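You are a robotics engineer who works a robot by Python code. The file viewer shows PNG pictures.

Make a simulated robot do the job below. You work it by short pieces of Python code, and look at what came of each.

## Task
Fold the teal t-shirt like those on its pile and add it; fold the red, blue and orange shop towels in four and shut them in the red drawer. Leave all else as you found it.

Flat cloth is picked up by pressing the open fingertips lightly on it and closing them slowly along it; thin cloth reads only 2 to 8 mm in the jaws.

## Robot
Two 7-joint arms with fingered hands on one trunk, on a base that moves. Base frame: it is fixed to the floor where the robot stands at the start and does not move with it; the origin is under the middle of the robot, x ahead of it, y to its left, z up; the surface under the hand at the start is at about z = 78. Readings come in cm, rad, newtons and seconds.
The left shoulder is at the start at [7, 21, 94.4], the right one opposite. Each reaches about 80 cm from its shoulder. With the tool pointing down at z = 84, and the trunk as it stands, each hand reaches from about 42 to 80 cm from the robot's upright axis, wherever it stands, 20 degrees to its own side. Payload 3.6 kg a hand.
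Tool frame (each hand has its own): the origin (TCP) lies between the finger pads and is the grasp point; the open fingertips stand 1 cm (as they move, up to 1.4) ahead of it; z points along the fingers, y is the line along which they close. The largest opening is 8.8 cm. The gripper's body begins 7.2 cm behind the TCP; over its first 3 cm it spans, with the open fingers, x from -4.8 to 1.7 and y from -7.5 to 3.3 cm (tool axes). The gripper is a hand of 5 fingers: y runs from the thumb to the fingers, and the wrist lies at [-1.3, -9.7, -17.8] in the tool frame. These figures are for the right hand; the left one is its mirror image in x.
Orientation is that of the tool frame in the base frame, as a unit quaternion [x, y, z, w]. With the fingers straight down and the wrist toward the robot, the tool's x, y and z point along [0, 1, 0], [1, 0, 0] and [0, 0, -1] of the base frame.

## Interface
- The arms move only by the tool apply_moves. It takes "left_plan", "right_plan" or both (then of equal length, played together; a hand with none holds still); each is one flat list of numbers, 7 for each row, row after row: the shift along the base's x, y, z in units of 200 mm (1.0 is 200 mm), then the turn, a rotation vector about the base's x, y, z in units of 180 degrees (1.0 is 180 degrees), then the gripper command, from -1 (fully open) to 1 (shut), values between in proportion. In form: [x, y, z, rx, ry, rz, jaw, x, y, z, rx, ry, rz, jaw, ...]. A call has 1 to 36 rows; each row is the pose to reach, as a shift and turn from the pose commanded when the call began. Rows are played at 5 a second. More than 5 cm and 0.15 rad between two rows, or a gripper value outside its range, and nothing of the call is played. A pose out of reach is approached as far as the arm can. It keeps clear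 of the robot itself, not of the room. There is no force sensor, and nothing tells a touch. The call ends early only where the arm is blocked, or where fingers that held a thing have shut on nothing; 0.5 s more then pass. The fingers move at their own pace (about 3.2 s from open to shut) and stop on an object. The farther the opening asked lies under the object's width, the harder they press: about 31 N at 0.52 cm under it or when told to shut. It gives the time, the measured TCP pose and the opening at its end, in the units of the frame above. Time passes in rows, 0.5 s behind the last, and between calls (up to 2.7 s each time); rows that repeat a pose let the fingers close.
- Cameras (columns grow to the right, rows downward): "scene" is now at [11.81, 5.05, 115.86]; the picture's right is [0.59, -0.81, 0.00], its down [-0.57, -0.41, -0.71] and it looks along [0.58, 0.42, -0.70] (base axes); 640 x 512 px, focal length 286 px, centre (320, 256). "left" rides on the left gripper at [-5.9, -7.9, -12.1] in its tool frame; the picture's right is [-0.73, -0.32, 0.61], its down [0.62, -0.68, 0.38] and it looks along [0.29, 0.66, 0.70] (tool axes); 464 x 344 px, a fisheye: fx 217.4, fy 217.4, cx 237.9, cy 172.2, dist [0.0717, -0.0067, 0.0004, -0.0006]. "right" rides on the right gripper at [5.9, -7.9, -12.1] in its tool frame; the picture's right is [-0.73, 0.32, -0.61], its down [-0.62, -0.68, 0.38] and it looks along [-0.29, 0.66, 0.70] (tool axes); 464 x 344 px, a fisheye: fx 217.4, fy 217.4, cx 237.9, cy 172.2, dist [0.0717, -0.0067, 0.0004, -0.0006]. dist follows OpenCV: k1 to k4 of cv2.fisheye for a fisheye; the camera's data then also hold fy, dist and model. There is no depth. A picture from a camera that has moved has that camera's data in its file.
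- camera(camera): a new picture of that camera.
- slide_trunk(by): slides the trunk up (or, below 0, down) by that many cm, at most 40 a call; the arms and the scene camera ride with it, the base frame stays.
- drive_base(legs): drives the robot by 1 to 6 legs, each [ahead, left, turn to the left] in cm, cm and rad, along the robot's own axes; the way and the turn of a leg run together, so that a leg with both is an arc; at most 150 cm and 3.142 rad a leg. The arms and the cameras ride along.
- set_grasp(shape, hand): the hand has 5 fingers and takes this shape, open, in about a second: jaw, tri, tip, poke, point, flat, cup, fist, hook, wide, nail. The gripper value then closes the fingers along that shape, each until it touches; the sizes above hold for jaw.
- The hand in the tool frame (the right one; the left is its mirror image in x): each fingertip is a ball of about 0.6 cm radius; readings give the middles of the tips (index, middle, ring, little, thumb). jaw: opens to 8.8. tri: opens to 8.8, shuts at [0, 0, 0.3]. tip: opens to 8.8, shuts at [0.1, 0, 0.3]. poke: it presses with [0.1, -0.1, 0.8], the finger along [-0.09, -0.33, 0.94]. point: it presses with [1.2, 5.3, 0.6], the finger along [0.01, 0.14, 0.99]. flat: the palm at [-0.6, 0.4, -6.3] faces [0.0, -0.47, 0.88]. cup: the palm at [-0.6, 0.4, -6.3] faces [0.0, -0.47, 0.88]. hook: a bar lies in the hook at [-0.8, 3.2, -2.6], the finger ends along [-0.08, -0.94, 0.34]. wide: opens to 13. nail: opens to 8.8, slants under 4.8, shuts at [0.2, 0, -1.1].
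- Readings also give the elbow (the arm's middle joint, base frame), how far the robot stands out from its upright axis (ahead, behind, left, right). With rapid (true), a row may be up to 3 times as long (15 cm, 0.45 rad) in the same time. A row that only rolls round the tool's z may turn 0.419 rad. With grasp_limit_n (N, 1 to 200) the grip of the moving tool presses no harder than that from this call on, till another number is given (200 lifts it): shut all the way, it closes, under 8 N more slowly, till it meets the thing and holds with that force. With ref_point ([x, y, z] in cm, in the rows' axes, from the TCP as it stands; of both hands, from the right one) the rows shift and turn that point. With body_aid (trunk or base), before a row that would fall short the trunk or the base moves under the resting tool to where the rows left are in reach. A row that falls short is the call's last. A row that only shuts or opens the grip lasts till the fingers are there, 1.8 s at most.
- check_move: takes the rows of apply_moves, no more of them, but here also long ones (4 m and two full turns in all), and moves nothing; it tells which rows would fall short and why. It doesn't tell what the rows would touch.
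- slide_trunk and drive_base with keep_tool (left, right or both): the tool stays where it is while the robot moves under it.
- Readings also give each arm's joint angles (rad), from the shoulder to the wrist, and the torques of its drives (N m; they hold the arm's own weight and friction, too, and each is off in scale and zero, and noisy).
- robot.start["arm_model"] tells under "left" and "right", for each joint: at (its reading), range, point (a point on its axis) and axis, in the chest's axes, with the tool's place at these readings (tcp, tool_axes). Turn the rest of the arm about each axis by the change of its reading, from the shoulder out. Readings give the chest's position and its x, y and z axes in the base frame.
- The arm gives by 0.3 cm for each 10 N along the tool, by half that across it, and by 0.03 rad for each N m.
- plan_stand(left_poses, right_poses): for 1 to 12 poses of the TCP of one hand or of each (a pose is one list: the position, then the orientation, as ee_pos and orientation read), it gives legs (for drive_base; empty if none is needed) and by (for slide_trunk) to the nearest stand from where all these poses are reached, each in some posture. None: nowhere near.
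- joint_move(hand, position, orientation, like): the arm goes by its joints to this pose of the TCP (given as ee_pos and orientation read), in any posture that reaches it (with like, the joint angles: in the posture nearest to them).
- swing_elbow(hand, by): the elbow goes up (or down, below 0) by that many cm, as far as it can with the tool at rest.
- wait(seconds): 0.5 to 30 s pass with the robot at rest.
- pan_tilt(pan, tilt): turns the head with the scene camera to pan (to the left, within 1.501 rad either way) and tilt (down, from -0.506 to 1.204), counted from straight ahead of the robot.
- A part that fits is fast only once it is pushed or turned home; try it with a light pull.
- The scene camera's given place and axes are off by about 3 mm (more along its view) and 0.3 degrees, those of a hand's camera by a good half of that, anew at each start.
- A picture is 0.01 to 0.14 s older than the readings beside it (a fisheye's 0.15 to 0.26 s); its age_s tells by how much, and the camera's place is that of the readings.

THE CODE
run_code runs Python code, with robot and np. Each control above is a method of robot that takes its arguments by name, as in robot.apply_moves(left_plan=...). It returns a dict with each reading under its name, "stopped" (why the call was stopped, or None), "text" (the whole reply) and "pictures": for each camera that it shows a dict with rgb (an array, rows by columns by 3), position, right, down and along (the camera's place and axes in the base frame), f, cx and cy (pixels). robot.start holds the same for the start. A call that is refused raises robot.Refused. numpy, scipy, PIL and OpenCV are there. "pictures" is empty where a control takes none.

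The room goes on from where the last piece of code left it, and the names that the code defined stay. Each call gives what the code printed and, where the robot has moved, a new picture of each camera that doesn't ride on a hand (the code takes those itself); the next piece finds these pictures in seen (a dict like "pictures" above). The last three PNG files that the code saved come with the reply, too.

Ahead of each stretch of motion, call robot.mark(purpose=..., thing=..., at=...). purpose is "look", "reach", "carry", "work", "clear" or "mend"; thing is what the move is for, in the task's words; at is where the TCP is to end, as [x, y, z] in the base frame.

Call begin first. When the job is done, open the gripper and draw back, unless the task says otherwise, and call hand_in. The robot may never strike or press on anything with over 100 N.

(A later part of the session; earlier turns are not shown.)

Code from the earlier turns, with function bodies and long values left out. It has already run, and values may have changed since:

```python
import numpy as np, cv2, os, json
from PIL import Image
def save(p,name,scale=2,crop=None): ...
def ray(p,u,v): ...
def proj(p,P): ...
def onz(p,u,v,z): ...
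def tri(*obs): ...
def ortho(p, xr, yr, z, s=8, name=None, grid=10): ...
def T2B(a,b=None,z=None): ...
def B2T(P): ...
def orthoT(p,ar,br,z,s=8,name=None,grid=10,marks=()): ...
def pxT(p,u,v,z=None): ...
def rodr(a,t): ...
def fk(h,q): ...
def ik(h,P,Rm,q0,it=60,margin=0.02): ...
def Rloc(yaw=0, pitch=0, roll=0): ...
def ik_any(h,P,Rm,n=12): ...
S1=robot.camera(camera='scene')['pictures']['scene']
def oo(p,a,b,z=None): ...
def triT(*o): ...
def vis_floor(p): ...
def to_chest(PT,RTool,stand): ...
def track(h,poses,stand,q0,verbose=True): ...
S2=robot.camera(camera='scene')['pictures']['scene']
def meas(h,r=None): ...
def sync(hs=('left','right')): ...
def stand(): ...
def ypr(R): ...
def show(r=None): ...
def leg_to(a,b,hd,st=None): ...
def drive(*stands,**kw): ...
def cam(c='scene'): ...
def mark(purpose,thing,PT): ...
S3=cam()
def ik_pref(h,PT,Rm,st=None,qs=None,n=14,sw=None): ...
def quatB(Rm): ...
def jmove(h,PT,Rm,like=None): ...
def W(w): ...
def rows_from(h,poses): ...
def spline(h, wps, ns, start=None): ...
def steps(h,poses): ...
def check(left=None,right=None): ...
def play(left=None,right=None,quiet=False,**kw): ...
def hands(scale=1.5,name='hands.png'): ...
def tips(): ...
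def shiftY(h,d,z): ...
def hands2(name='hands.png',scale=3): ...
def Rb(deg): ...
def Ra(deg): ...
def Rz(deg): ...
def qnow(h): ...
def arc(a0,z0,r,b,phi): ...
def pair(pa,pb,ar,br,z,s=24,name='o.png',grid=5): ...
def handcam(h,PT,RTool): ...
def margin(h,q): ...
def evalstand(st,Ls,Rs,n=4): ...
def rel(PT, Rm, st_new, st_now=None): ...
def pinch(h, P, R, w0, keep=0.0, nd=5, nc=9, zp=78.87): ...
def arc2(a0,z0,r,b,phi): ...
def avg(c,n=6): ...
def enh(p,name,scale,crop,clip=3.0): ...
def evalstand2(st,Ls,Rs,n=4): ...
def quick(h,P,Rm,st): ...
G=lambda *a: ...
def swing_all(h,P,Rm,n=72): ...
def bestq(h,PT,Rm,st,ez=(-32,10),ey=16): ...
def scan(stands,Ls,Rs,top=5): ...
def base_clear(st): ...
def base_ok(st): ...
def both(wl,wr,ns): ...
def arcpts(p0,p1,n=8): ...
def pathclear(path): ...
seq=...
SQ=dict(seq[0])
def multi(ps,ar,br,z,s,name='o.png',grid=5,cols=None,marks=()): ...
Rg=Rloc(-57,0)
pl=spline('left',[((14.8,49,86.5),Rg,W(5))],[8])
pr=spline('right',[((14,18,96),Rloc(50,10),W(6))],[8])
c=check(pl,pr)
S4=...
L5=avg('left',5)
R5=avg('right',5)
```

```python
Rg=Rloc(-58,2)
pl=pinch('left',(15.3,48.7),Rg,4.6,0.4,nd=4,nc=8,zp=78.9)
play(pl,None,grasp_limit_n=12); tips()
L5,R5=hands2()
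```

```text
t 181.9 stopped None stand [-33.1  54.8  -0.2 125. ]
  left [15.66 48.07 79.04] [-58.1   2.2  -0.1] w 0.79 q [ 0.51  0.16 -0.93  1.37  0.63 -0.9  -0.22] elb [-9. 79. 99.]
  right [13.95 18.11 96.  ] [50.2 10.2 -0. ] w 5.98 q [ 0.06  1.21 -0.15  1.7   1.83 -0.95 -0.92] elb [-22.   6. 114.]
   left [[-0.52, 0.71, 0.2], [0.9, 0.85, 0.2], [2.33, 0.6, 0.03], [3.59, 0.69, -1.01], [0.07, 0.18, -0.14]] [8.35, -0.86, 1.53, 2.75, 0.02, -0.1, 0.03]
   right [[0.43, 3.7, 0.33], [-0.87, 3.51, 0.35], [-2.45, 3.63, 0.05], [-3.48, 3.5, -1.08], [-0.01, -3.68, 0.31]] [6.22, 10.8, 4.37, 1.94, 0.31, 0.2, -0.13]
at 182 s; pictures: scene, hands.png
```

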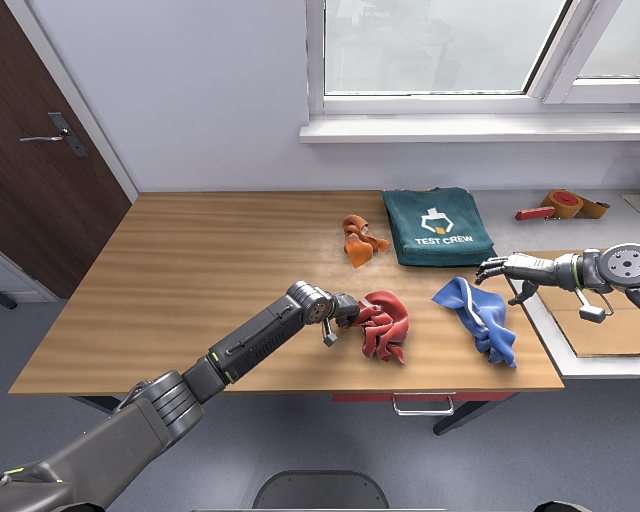

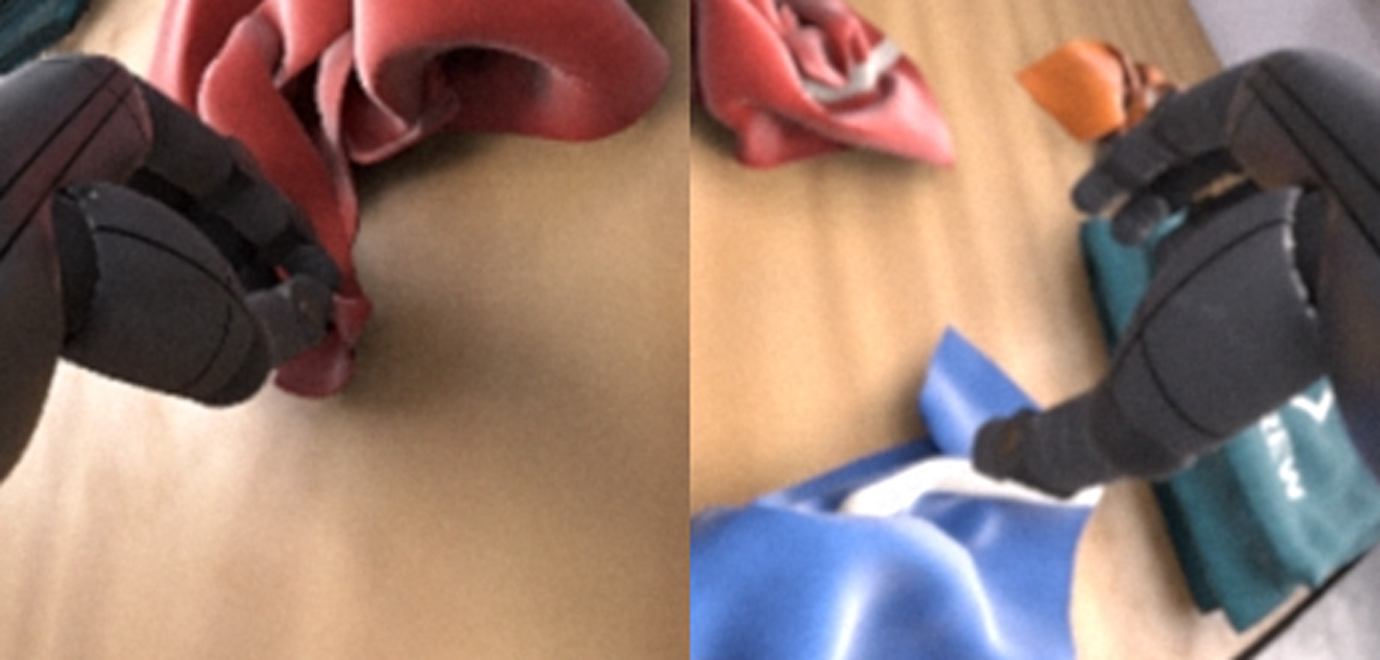

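```python
mark('work','red shop towel',(16,47,84))
pl=spline('left',[((16,47.3,83),None,None)],[4])
play(pl,None); tips()
L5,R5=hands2()
```

```text
STOPPED stopped in row 4 (left hand): the held thing left the tool; the commanded pose is now the measured one
clock: 183.5
left_ee_pos: [57.89, 67.56, 83.04]
left_orientation: [0.925, 0.38, 0.006, 0.017]
left_grip_width: 0.0
left_shape: jaw
left_fingertips: [[-0.47, 0.46, 0.25], [1.03, 0.46, 0.32], [2.28, 0.19, 0.07], [3.63, 0.38, -0.99], [0.01, -0.2, 0.18]]
left_joint angles: [0.541, 0.155, -0.915, 1.464, 0.616, -1.011, -0.155]
left_joint torques: [10.36, -1.85, 2.8, 4.55, 0.16, 0.43, 0.09]
left_elbow: [27.3, 92.6, 99.7]
right_ee_pos: [62.38, 38.59, 96.0]
right_orientation: [0.233, 0.968, 0.086, 0.021]
right_grip_width: 5.98
right_shape: jaw
right_fingertips: [[0.43, 3.7, 0.33], [-0.87, 3.51, 0.35], [-2.45, 3.63, 0.05], [-3.48, 3.5, -1.08], [-0.01, -3.68, 0.31]]
right_joint angles: [0.058, 1.215, -
t 183.5 stopped stopped in row 4 (left hand): the held thing left the tool; the commanded pose is now the measured one stand [-33.1  54.8  -0.2 125. ]
  left [15.98 47.35 83.04] [-58.1   2.1  -0.1] w 0.0 q [ 0.54  0.16 -0.92  1.46  0.62 -1.01 -0.16] elb [ -8.  79. 100.]
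  right [13.97 18.1  96.  ] [50.2 10.2 -0. ] w 5.98 q [ 0.06  1.22 -0.15  1.7   1.83 -0.95 -0.92] elb [-23.   5. 114.]
   left [[-0.47, 0.46, 0.25], [1.03, 0.46, 0.32], [2.28, 0.19, 0.07], [3.63, 0.38, -0.99], [0.01, -0.2, 0.18]] [10.36, -1.85, 2.8, 4.55, 0.16, 0.43, 0.09]
   right [[0.43, 3.7, 0.33], [-0.87, 3.51, 0.35], [-2.45, 3.63, 0.05], [-3.48, 3.5, -1.08], [-0.01, -3.68, 0.31]] [6.12, 10.96, 4.51, 2.04, 0.35, 0.15, -0.14]
at 184 s; pictures: scene, hands.png
```

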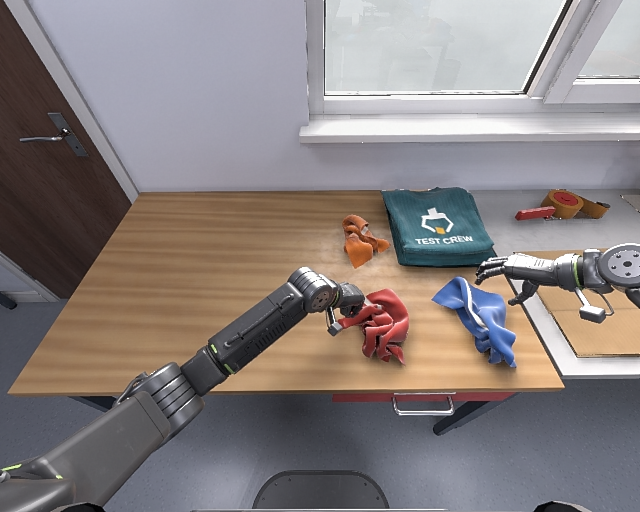

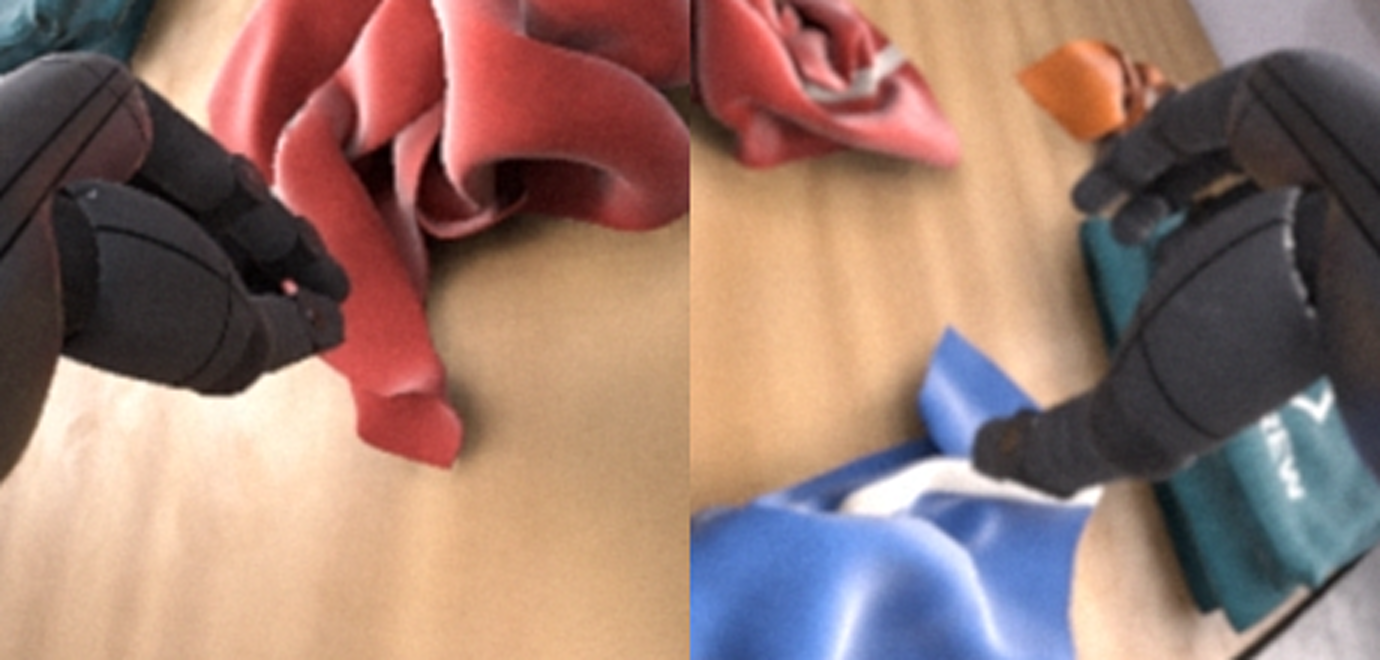

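```python
st=stand()
for y in (0,15,30): print(y,bestq('left',(16,48,79),Rloc(y),st)[0])
for y in (60,75,90): print(y,bestq('right',(7,35.3,79),Rloc(y),st)[0])
mark('mend','red shop towel',(16,48,83))
Rg=Rloc(18,0); Rg2=Rloc(75,0)
pl=spline('left',[((15.8,48.3,84),Rg,W(4.8))],[10]); pr=spline('right',[((6.9,35.0,86),Rg2,W(3.6))],[10])
c=check(pl,pr)
if 'every row is in reach' in c['text']:
    play(pl,pr)
    L5,R5=hands()
    S4=cam(); multi([S4,L5,R5],(0,26),(30,55),79,18,'o.png',cols=3)
```

```text
0 0.36
15 0.18
30 -1.0
60 0.7
75 0.79
90 0.78
left hand would fall short: row 9, 10 (row 9: the arm would meet the robot's body; short by 0.1 cm and 0.105 rad; another posture of the arm reaches the last pose; with body_aid the robot looks for a place from which the rows are in reach)
left fingertips at the last pose, as now bent (base frame): [[58.2, 68.3, 83.7], [57.4, 69.5, 83.7], [56.5, 70.6, 83.9], [56.0, 71.8, 85.0], [57.4, 68.4, 83.8]]
right fingertips at the last pose, as now bent (base frame): [[51.3, 57.2, 85.7], [52.7, 57.1, 85.7], [54.2, 57.1, 86.0], [55.3, 57.0, 87.0], [51.6, 49.9, 85.7]]
at 184 s; pictures: scene
```

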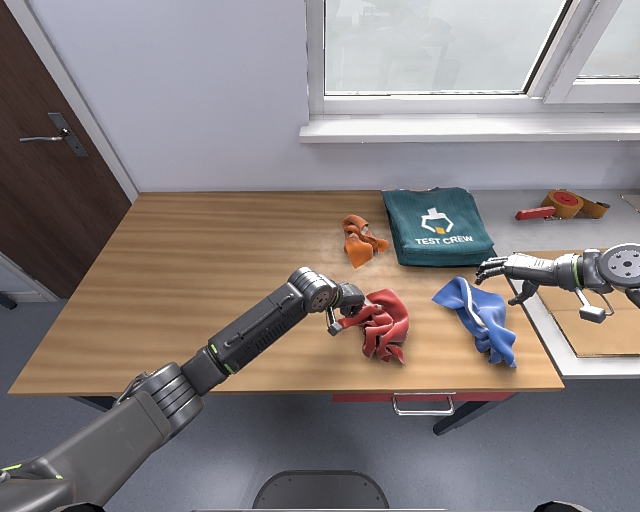

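```python
Rg=Rloc(8,0)
pl=spline('left',[((15.8,48.3,83.5),Rg,W(4.8))],[9])
c=check(pl,None)
if 'every row is in reach' in c['text']:
    play(pl,None)
    L5,R5=hands()
    S4=cam(); multi([S4,L5,R5],(0,26),(30,55),79,18,'o.png',cols=3)
```

```text
every row is in reach
left fingertips at the last pose, as now bent (base frame): [[58.2, 68.2, 83.2], [57.5, 69.6, 83.2], [56.9, 70.7, 83.4], [56.6, 72.0, 84.5], [57.3, 68.4, 83.3]]
t 186.0 stopped None stand [-33.1  54.8  -0.2 125. ]
  left [15.83 48.26 83.46] [ 5.4  0.3 -0.1] w 4.61 q [ 0.35 -0.11 -0.83  1.49 -0.34 -1.41  0.94] elb [-13.  71.  97.]
  right [13.98 18.13 96.  ] [50.2 10.   0.1] w 5.98 q [ 0.06  1.22 -0.15  1.7   1.83 -0.95 -0.92] elb [-23.   5. 114.]
at 186 s; pictures: scene, hands.png, o.png
```

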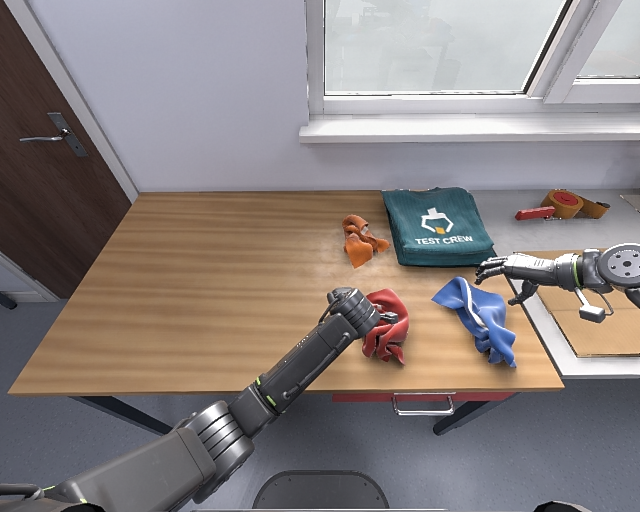

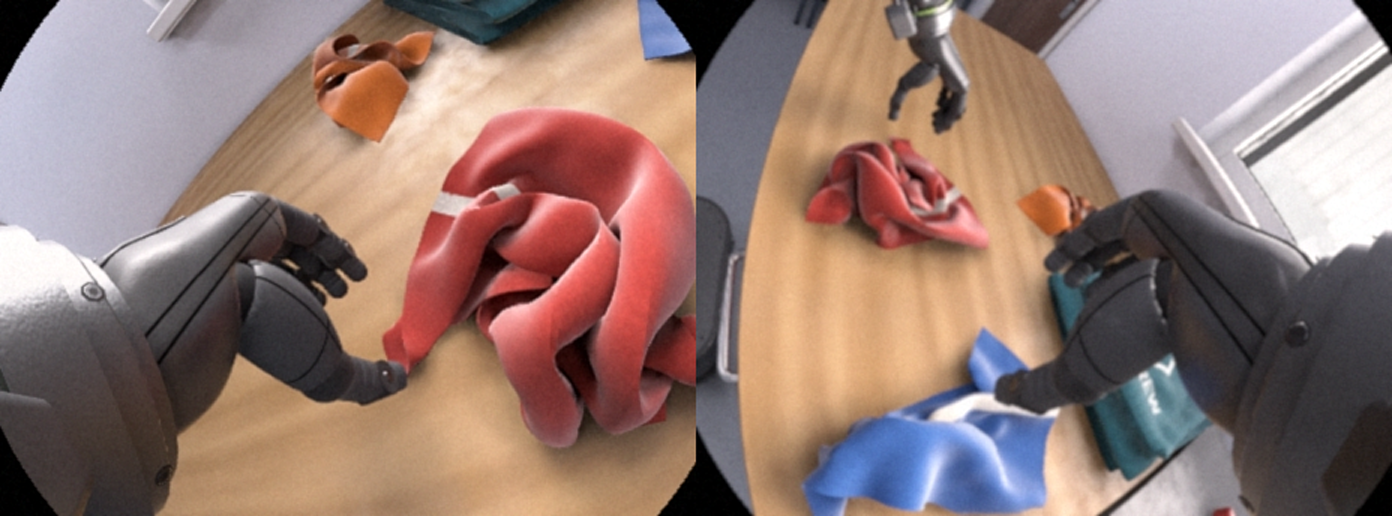

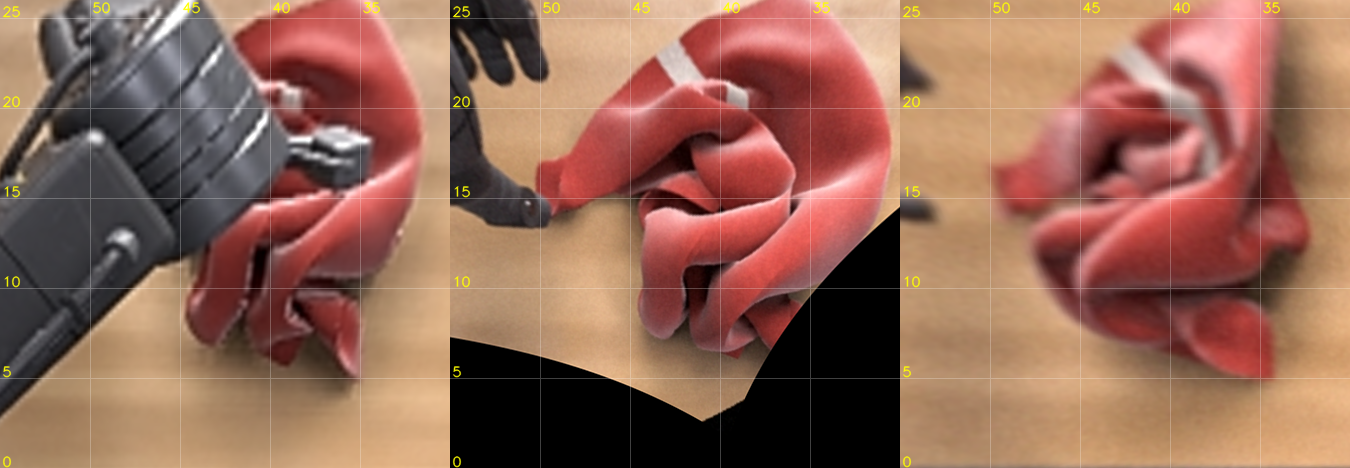

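```python
Rg=Rloc(6,0)
pl=pinch('left',(15.9,48.4),Rg,4.6,0,nd=2,nc=7,zp=78.88)
play(pl,None); tips()
L5,R5=hands2()
```

```text
t 190.0 stopped None stand [-33.1  54.8  -0.2 125. ]
  left [15.88 48.38 78.96] [3.3 0.3 0.1] w 0.94 q [ 0.44 -0.03 -0.99  1.36 -0.22 -1.3   1.1 ] elb [-11.  73.  98.]
  right [13.95 18.12 96.01] [50.2 10.2 -0. ] w 5.98 q [ 0.06  1.21 -0.15  1.7   1.83 -0.95 -0.92] elb [-22.   6. 114.]
   left [[-0.52, 1.07, 0.32], [0.93, 0.84, 0.16], [2.3, 0.6, 0.09], [3.63, 0.71, -0.98], [-0.08, -0.25, -0.07]] [8.33, -4.36, 1.05, 3.85, -0.04, 0.16, 0.06]
   right [[0.43, 3.7, 0.33], [-0.87, 3.51, 0.35], [-2.45, 3.63, 0.05], [-3.48, 3.5, -1.08], [-0.01, -3.68, 0.31]] [6.01, 10.52, 4.7, 1.85, 0.32, 0.12, -0.15]
at 190 s; pictures: scene, hands.png
```

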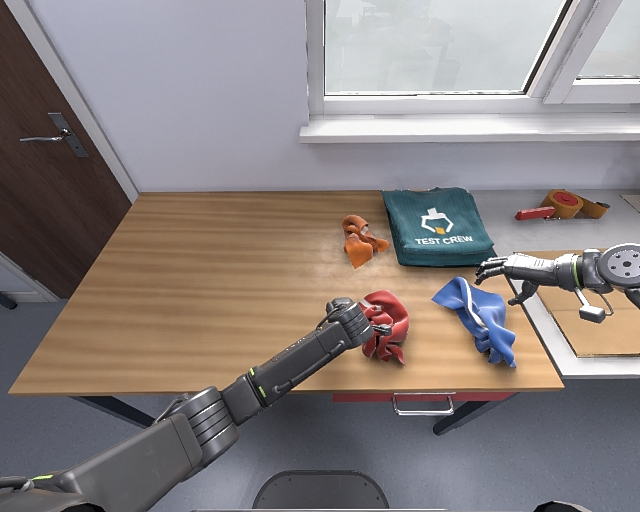

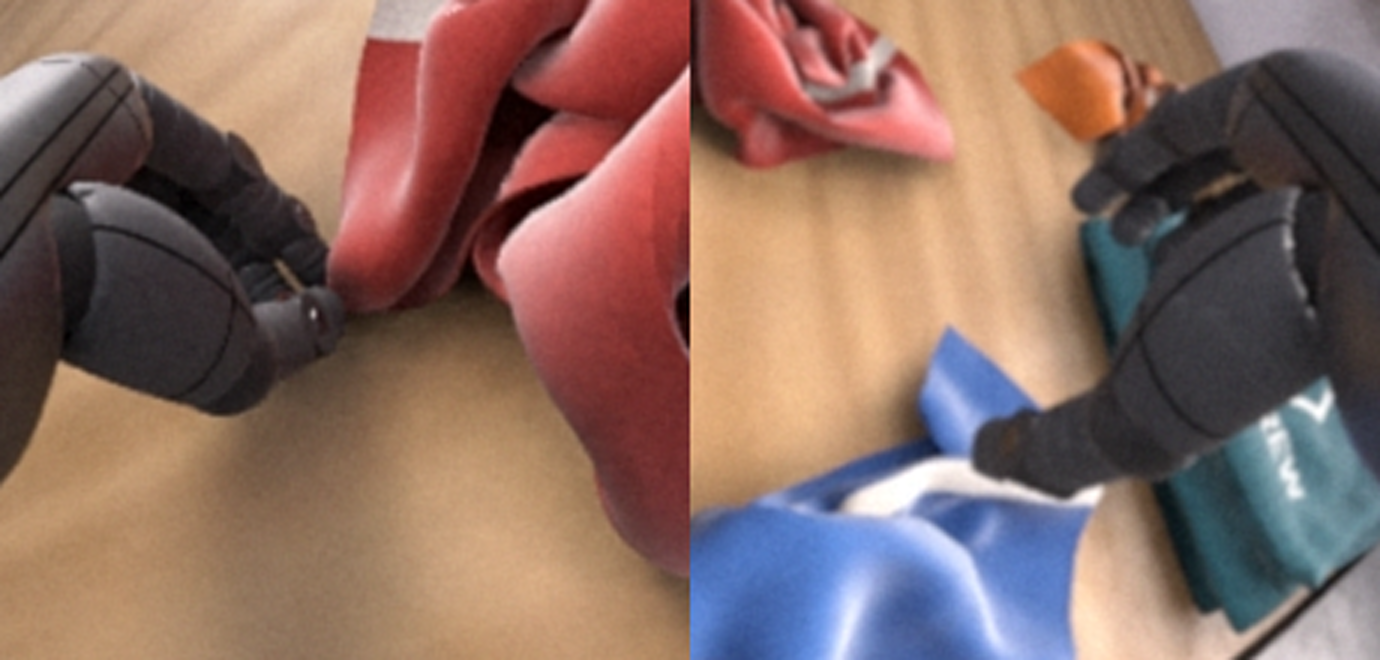

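```python
mark('work','red shop towel',(18,66,97))
pl=spline('left',[((16,50,82),Rloc(4,0),None),((18,66,97),Rloc(-10,15),None)],[3,9])
c=check(pl,None)
if 'every row is in reach' in c['text']:
    play(pl,None); tips()
    L5,R5=hands()
    S4=cam(); save(S4,'a.png',4,(220,200,460,400))
```

```text
every row is in reach
left fingertips at the last pose, as now bent (base frame): [[56.8, 85.7, 96.9], [56.7, 87.1, 97.0], [56.4, 88.5, 97.0], [56.2, 89.8, 98.2], [55.5, 86.1, 96.9]]
t 193.7 stopped None stand [-33.1  54.8  -0.2 125. ]
  left [18.   66.04 96.96] [-12.7  15.2   0.7] w 0.86 q [ 0.45  0.62 -0.74  2.16  0.2  -1.29  0.74] elb [-12.  92. 102.]
  right [13.97 18.1  95.99] [50.2 10.   0.1] w 5.98 q [ 0.06  1.21 -0.15  1.7   1.83 -0.95 -0.92] elb [-22.   6. 114.]
   left [[-0.4, 0.97, 0.18], [0.87, 0.79, 0.11], [2.27, 0.44, 0.16], [3.51, 0.62, -1.01], [-0.08, -0.23, 0.03]] [8.39, 3.37, 3.93, 3.43, -0.27, 0.56, 0.04]
   right [[0.43, 3.7, 0.33], [-0.87, 3.51, 0.35], [-2.45, 3.63, 0.05], [-3.48, 3.5, -1.08], [-0.01, -3.68, 0.31]] [6.72, 10.36, 4.47, 2.02, 0.34, 0.15, -0.13]
at 194 s; pictures: scene, hands.png, a.png
```

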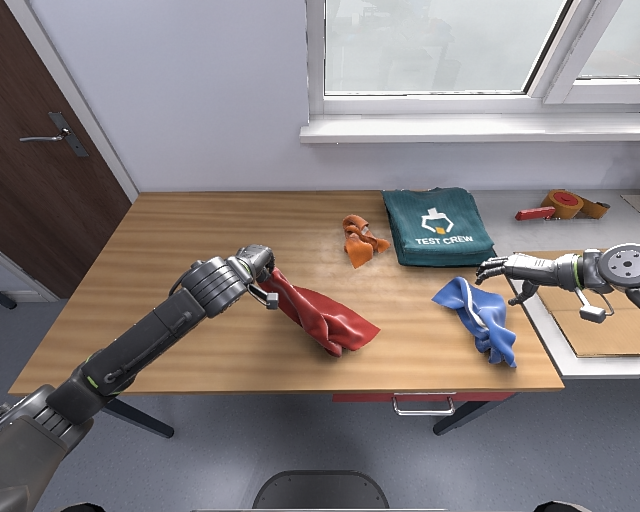

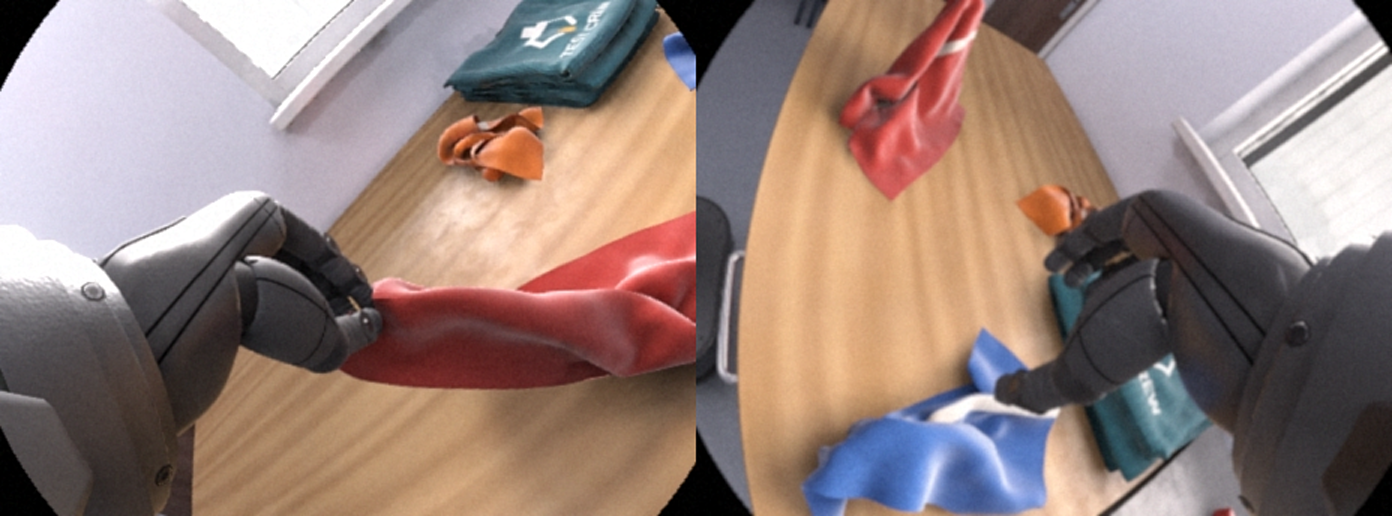

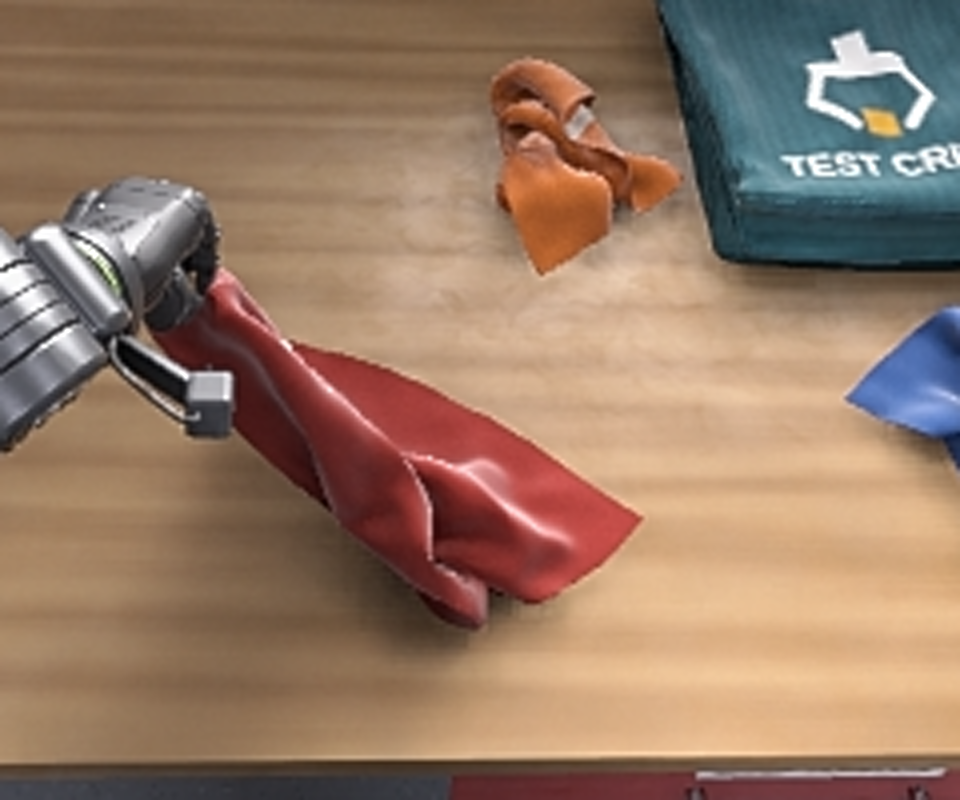

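```python
R5=avg('right',5); S4=avg('scene',4)
enh(R5,'a.png',8,(80,0,210,145),2.0); enh(S4,'b.png',8,(245,255,390,370),2.0)
multi([S4,R5],(0,32),(35,72),78.4,18,'o.png',cols=2)
```

```text
at 194 s; pictures: a.png, b.png, o.png
```

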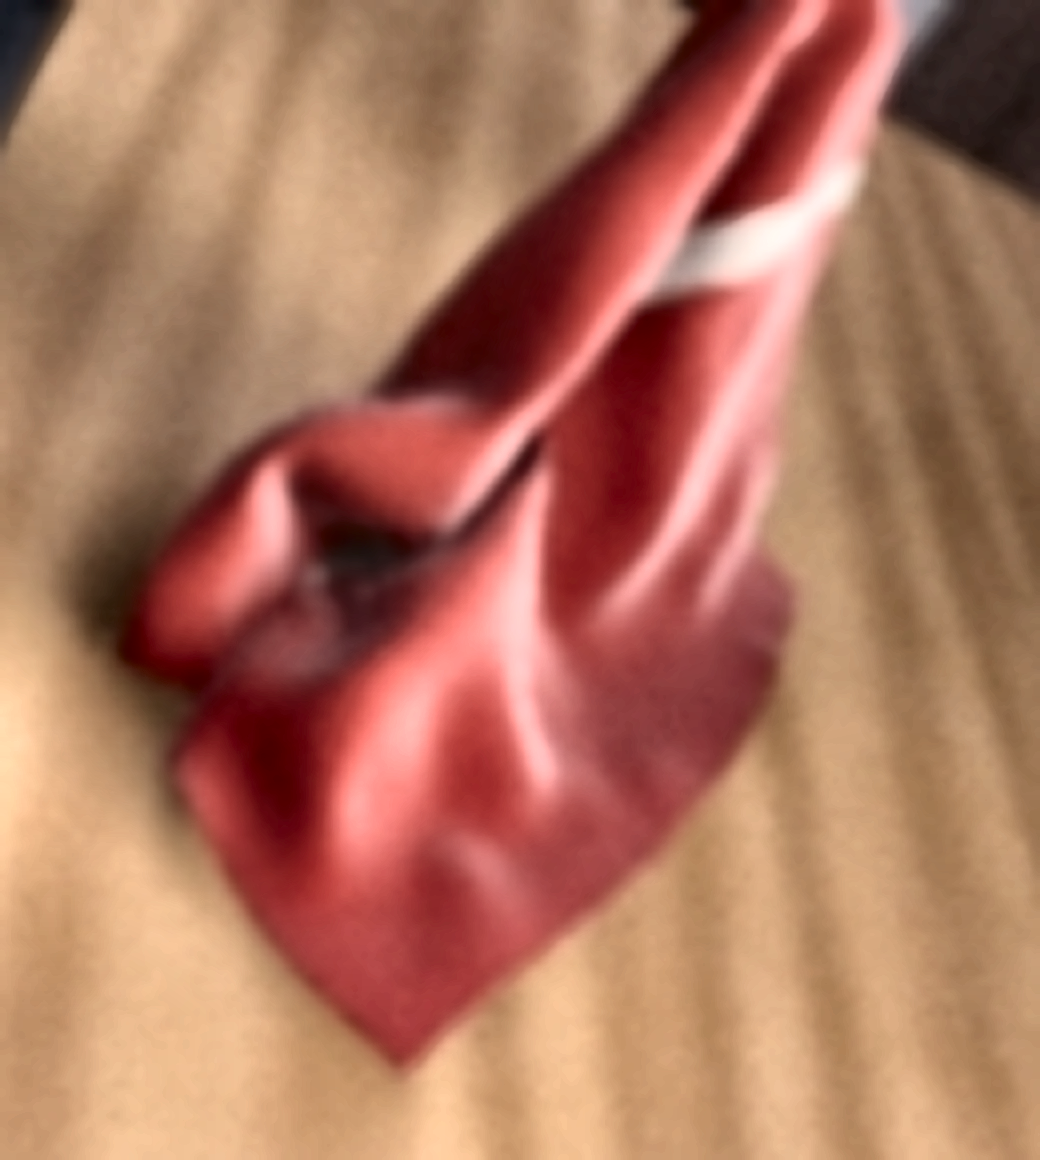

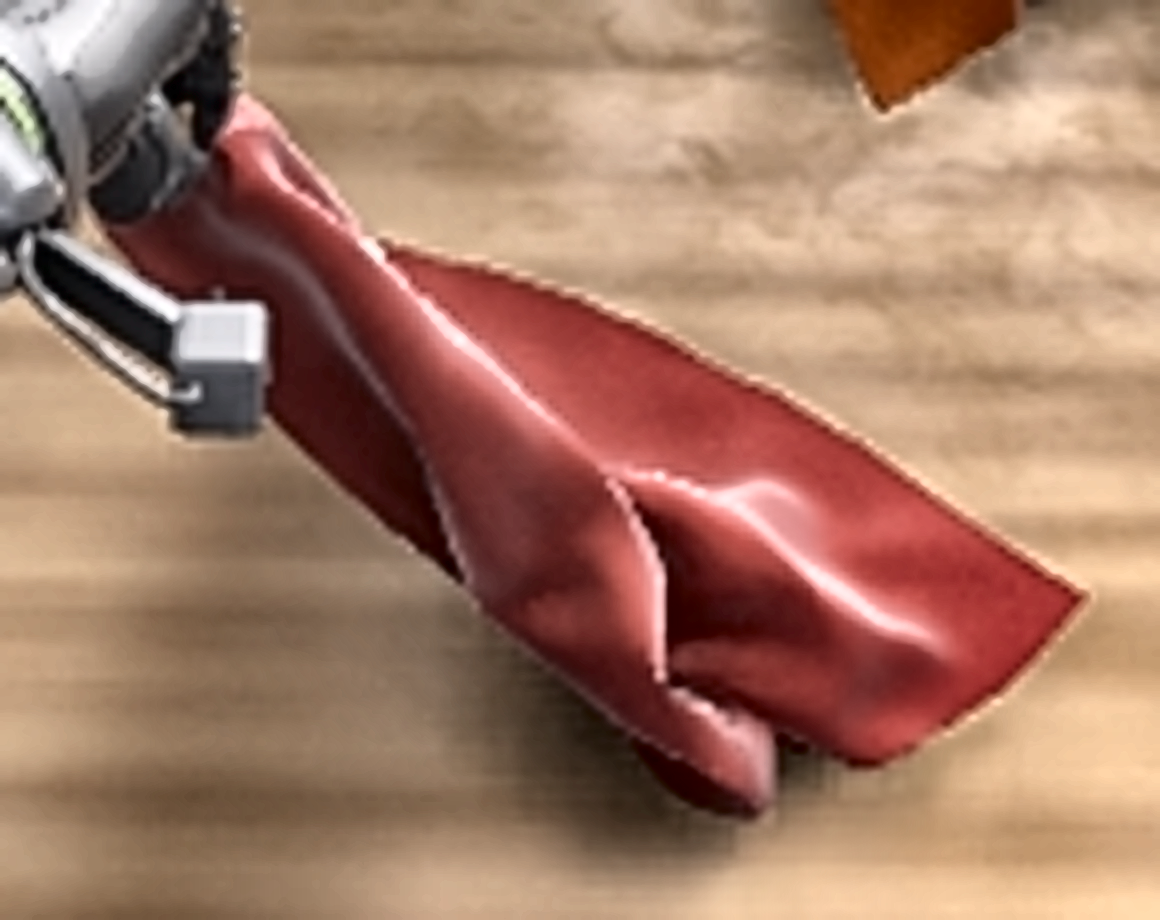

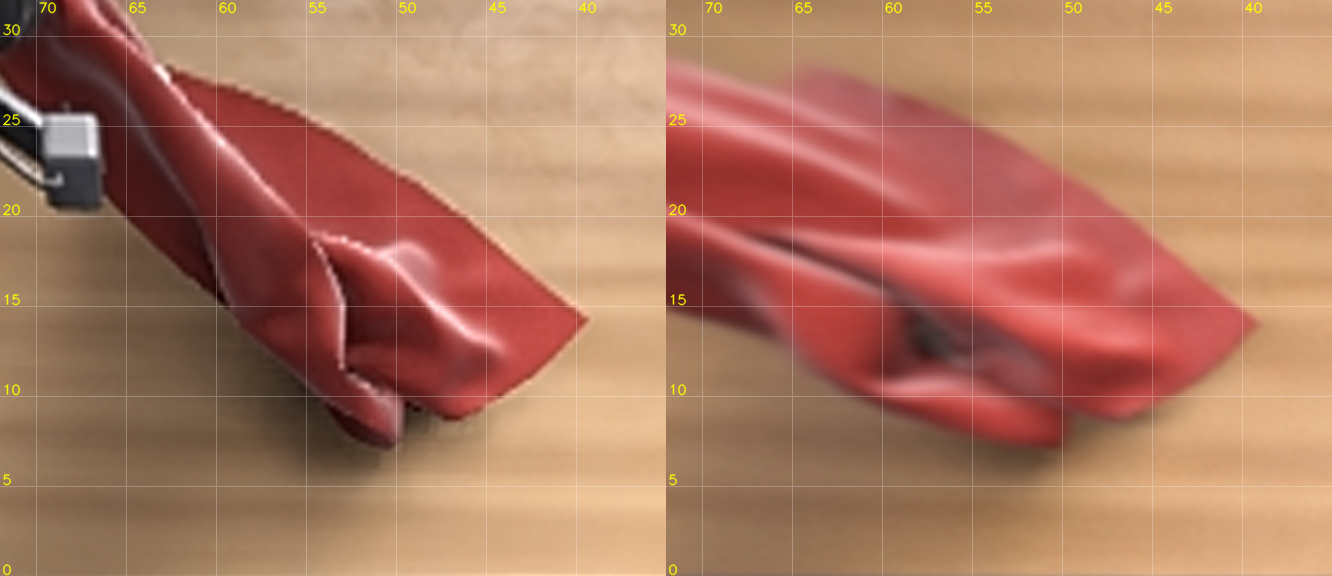

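```python
pl=spline('left',[((9,73,89),Rloc(-20,10),None),((-1,74,82.5),Rloc(-25,0),None)],[5,6])
c=check(pl,None)
if 'every row is in reach' in c['text']:
    play(pl,None); tips()
    L5,R5=hands()
    S4=cam(); orthoT(S4,(-5,40),(30,90),78.3,16,'o.png',grid=5)
```

```text
every row is in reach
left fingertips at the last pose, as now bent (base frame): [[36.3, 89.2, 82.2], [36.5, 90.5, 82.4], [36.6, 91.9, 82.4], [37.0, 93.1, 83.5], [35.3, 89.8, 82.5]]
t 196.6 stopped None stand [-33.1  54.8  -0.2 125.1]
  left [-1.02 74.03 82.41] [-27.5   0.1   0.1] w 0.86 q [-0.12  1.09 -0.76  2.29  0.17 -0.82  0.74] elb [-25. 102. 109.]
  right [13.96 18.16 96.01] [50.2 10.   0.1] w 5.98 q [ 0.06  1.21 -0.16  1.7   1.83 -0.95 -0.92] elb [-22.   6. 114.]
   left [[-0.4, 0.97, 0.18], [0.9, 0.69, 0.05], [2.27, 0.44, 0.16], [3.51, 0.62, -1.01], [-0.08, -0.23, 0.03]] [3.88, 7.57, 2.8, 3.51, -0.12, 0.43, 0.04]
   right [[0.43, 3.7, 0.33], [-0.87, 3.51, 0.35], [-2.45, 3.63, 0.05], [-3.48, 3.5, -1.08], [-0.01, -3.68, 0.31]] [6.6, 10.24, 4.47, 1.97, 0.26, 0.16, -0.17]
at 197 s; pictures: scene, hands.png, o.png
```

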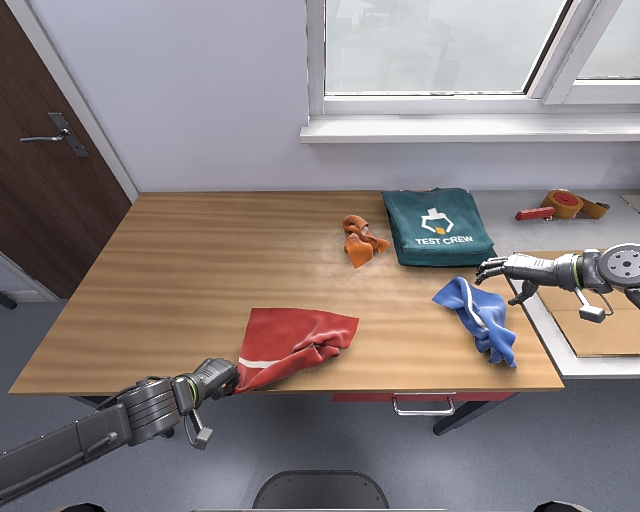

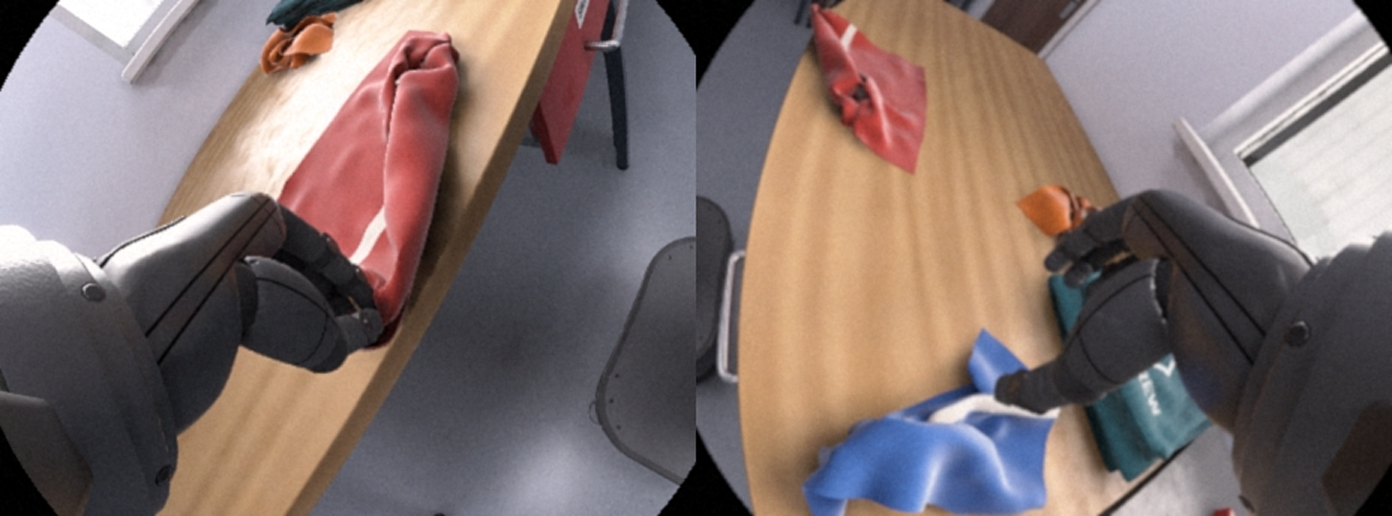

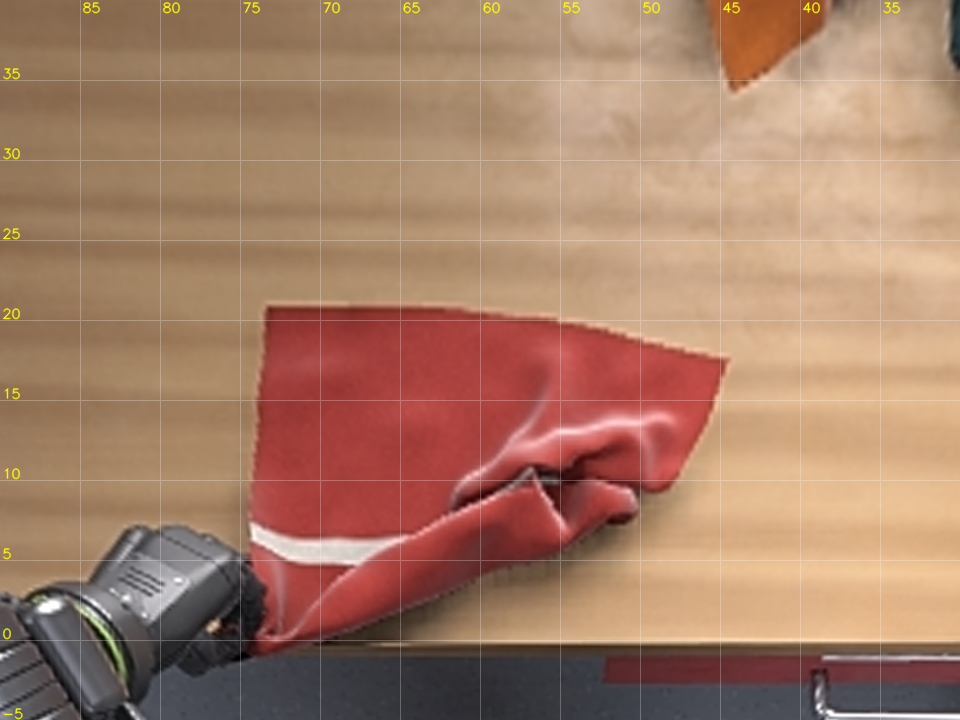

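```python
st=stand()
print([bestq('left',(18,72,79),Rloc(y),st)[0] for y in (0,10,20,30,45)],[bestq('right',(15,46.5,79),Rloc(y),st)[0] for y in (0,-10,-20,-30)])
mark('reach','red shop towel',(18,71.5,84))
RL_=Rloc(12,0); RR_=Rloc(-12,0)
pl=spline('left',[((-1,74.5,82.4),None,W(3.2)),((0,77,86),Rloc(-20,0),W(4.6)),((18,71.6,83.5),RL_,W(4.6))],[5,3,8])
pr=spline('right',[((14,30,93),Rloc(25,5),W(4.6)),((15.3,46.8,83.5),RR_,W(4.6))],[8,8])
c=check(pl,pr)
if 'every row is in reach' in c['text']:
    play(pl,pr)
    L5,R5=hands()
    S4=cam(); multi([L5,R5],(0,28),(40,80),78.2,16,'o.png',cols=2)
```

```text
[0.55, 0.45, 0.36, 0.29, 0.21] [0.38, 0.3, 0.25, 0.2]
every row is in reach
left fingertips at the last pose, as now bent (base frame): [[55.6, 91.7, 83.2], [54.9, 92.7, 83.4], [54.1, 94.0, 83.4], [53.7, 95.2, 84.5], [54.4, 91.5, 83.5]]
right fingertips at the last pose, as now bent (base frame): [[60.9, 67.5, 83.2], [60.8, 66.1, 83.2], [60.9, 64.6, 83.5], [60.8, 63.5, 84.5], [53.6, 66.9, 83.2]]
t 201.5 stopped None stand [-33.1  54.8  -0.2 125. ]
  left [18.07 71.62 83.44] [ 9.   0.2 -0.1] w 4.5 q [ 0.33  0.52 -0.71  1.81  0.1  -1.3   0.94] elb [-15.  90. 100.]
  right [15.26 46.9  83.48] [-11.8   0.1  -0.2] w 4.6 q [ 0.14  0.09 -0.53  1.82 -0.28 -1.41  0.74] elb [-19.  33.  95.]
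at 202 s; pictures: scene, hands.png, o.png
```

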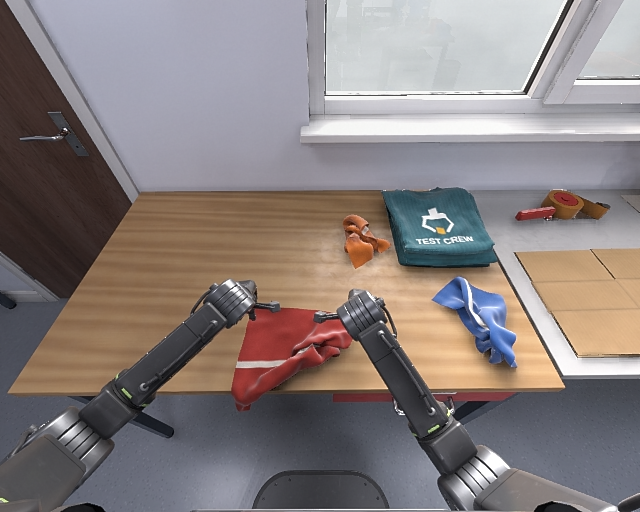

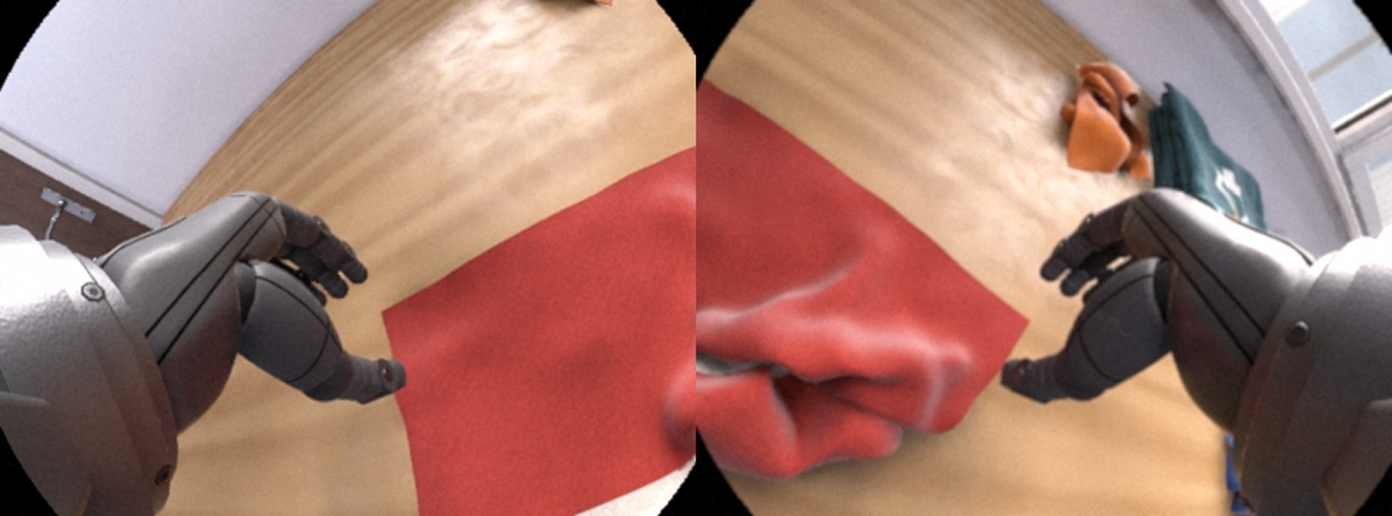

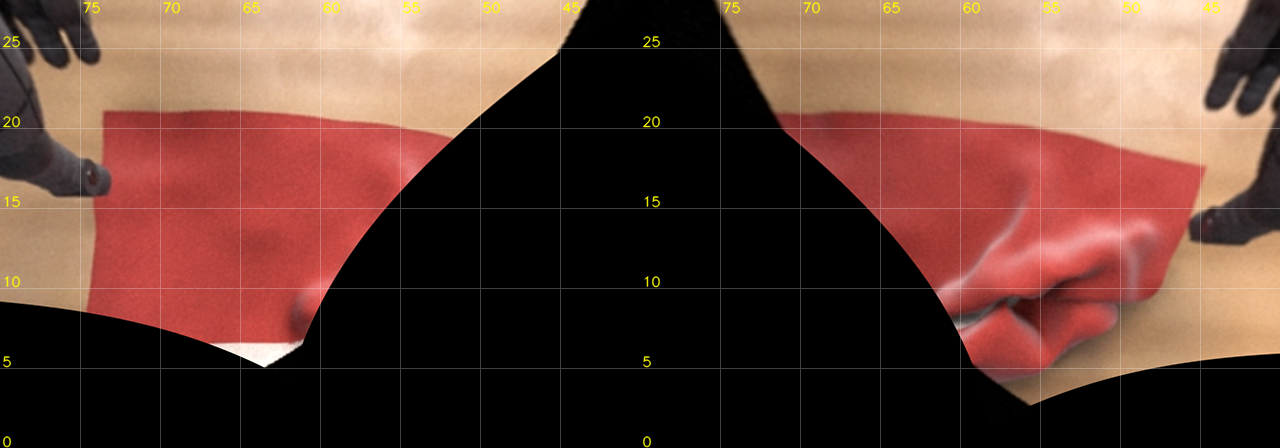

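```python
mark('work','red shop towel',(17.8,71.8,78.9))
pl=pinch('left',(17.75,71.8),Rloc(9,0),4.6,0,nd=2,nc=8,zp=78.78); pr=pinch('right',(14.75,47.0),Rloc(-12,0),4.6,0,nd=2,nc=8,zp=78.78)
play(pl,pr,grasp_limit_n=12); tips()
L5,R5=hands2()
```

```text
t 207.0 stopped None stand [-33.1  54.8  -0.2 125. ]
  left [17.78 71.83 79.03] [ 6.4  0.3 -0.2] w 0.86 q [ 0.3   0.52 -0.75  1.7   0.08 -1.14  0.94] elb [-15.  90.  99.]
  right [14.72 47.07 78.96] [-11.8   0.2  -0.1] w 0.96 q [ 0.11  0.09 -0.55  1.7  -0.32 -1.27  0.79] elb [-20.  33.  95.]
   left [[-0.51, 0.99, 0.26], [0.96, 0.99, 0.28], [2.33, 0.5, 0.04], [3.59, 0.71, -1.06], [-0.2, -0.37, -0.04]] [6.08, 2.79, 1.27, 2.29, 0.28, -0.01, 0.05]
   right [[0.51, 0.96, 0.3], [-0.88, 0.97, 0.33], [-2.26, 0.55, 0.18], [-3.6, 0.66, -1.0], [0.03, -0.31, 0.02]] [5.63, -1.66, -1.0, 3.89, -0.13, -0.24, -0.21]
at 207 s; pictures: scene, hands.png
```

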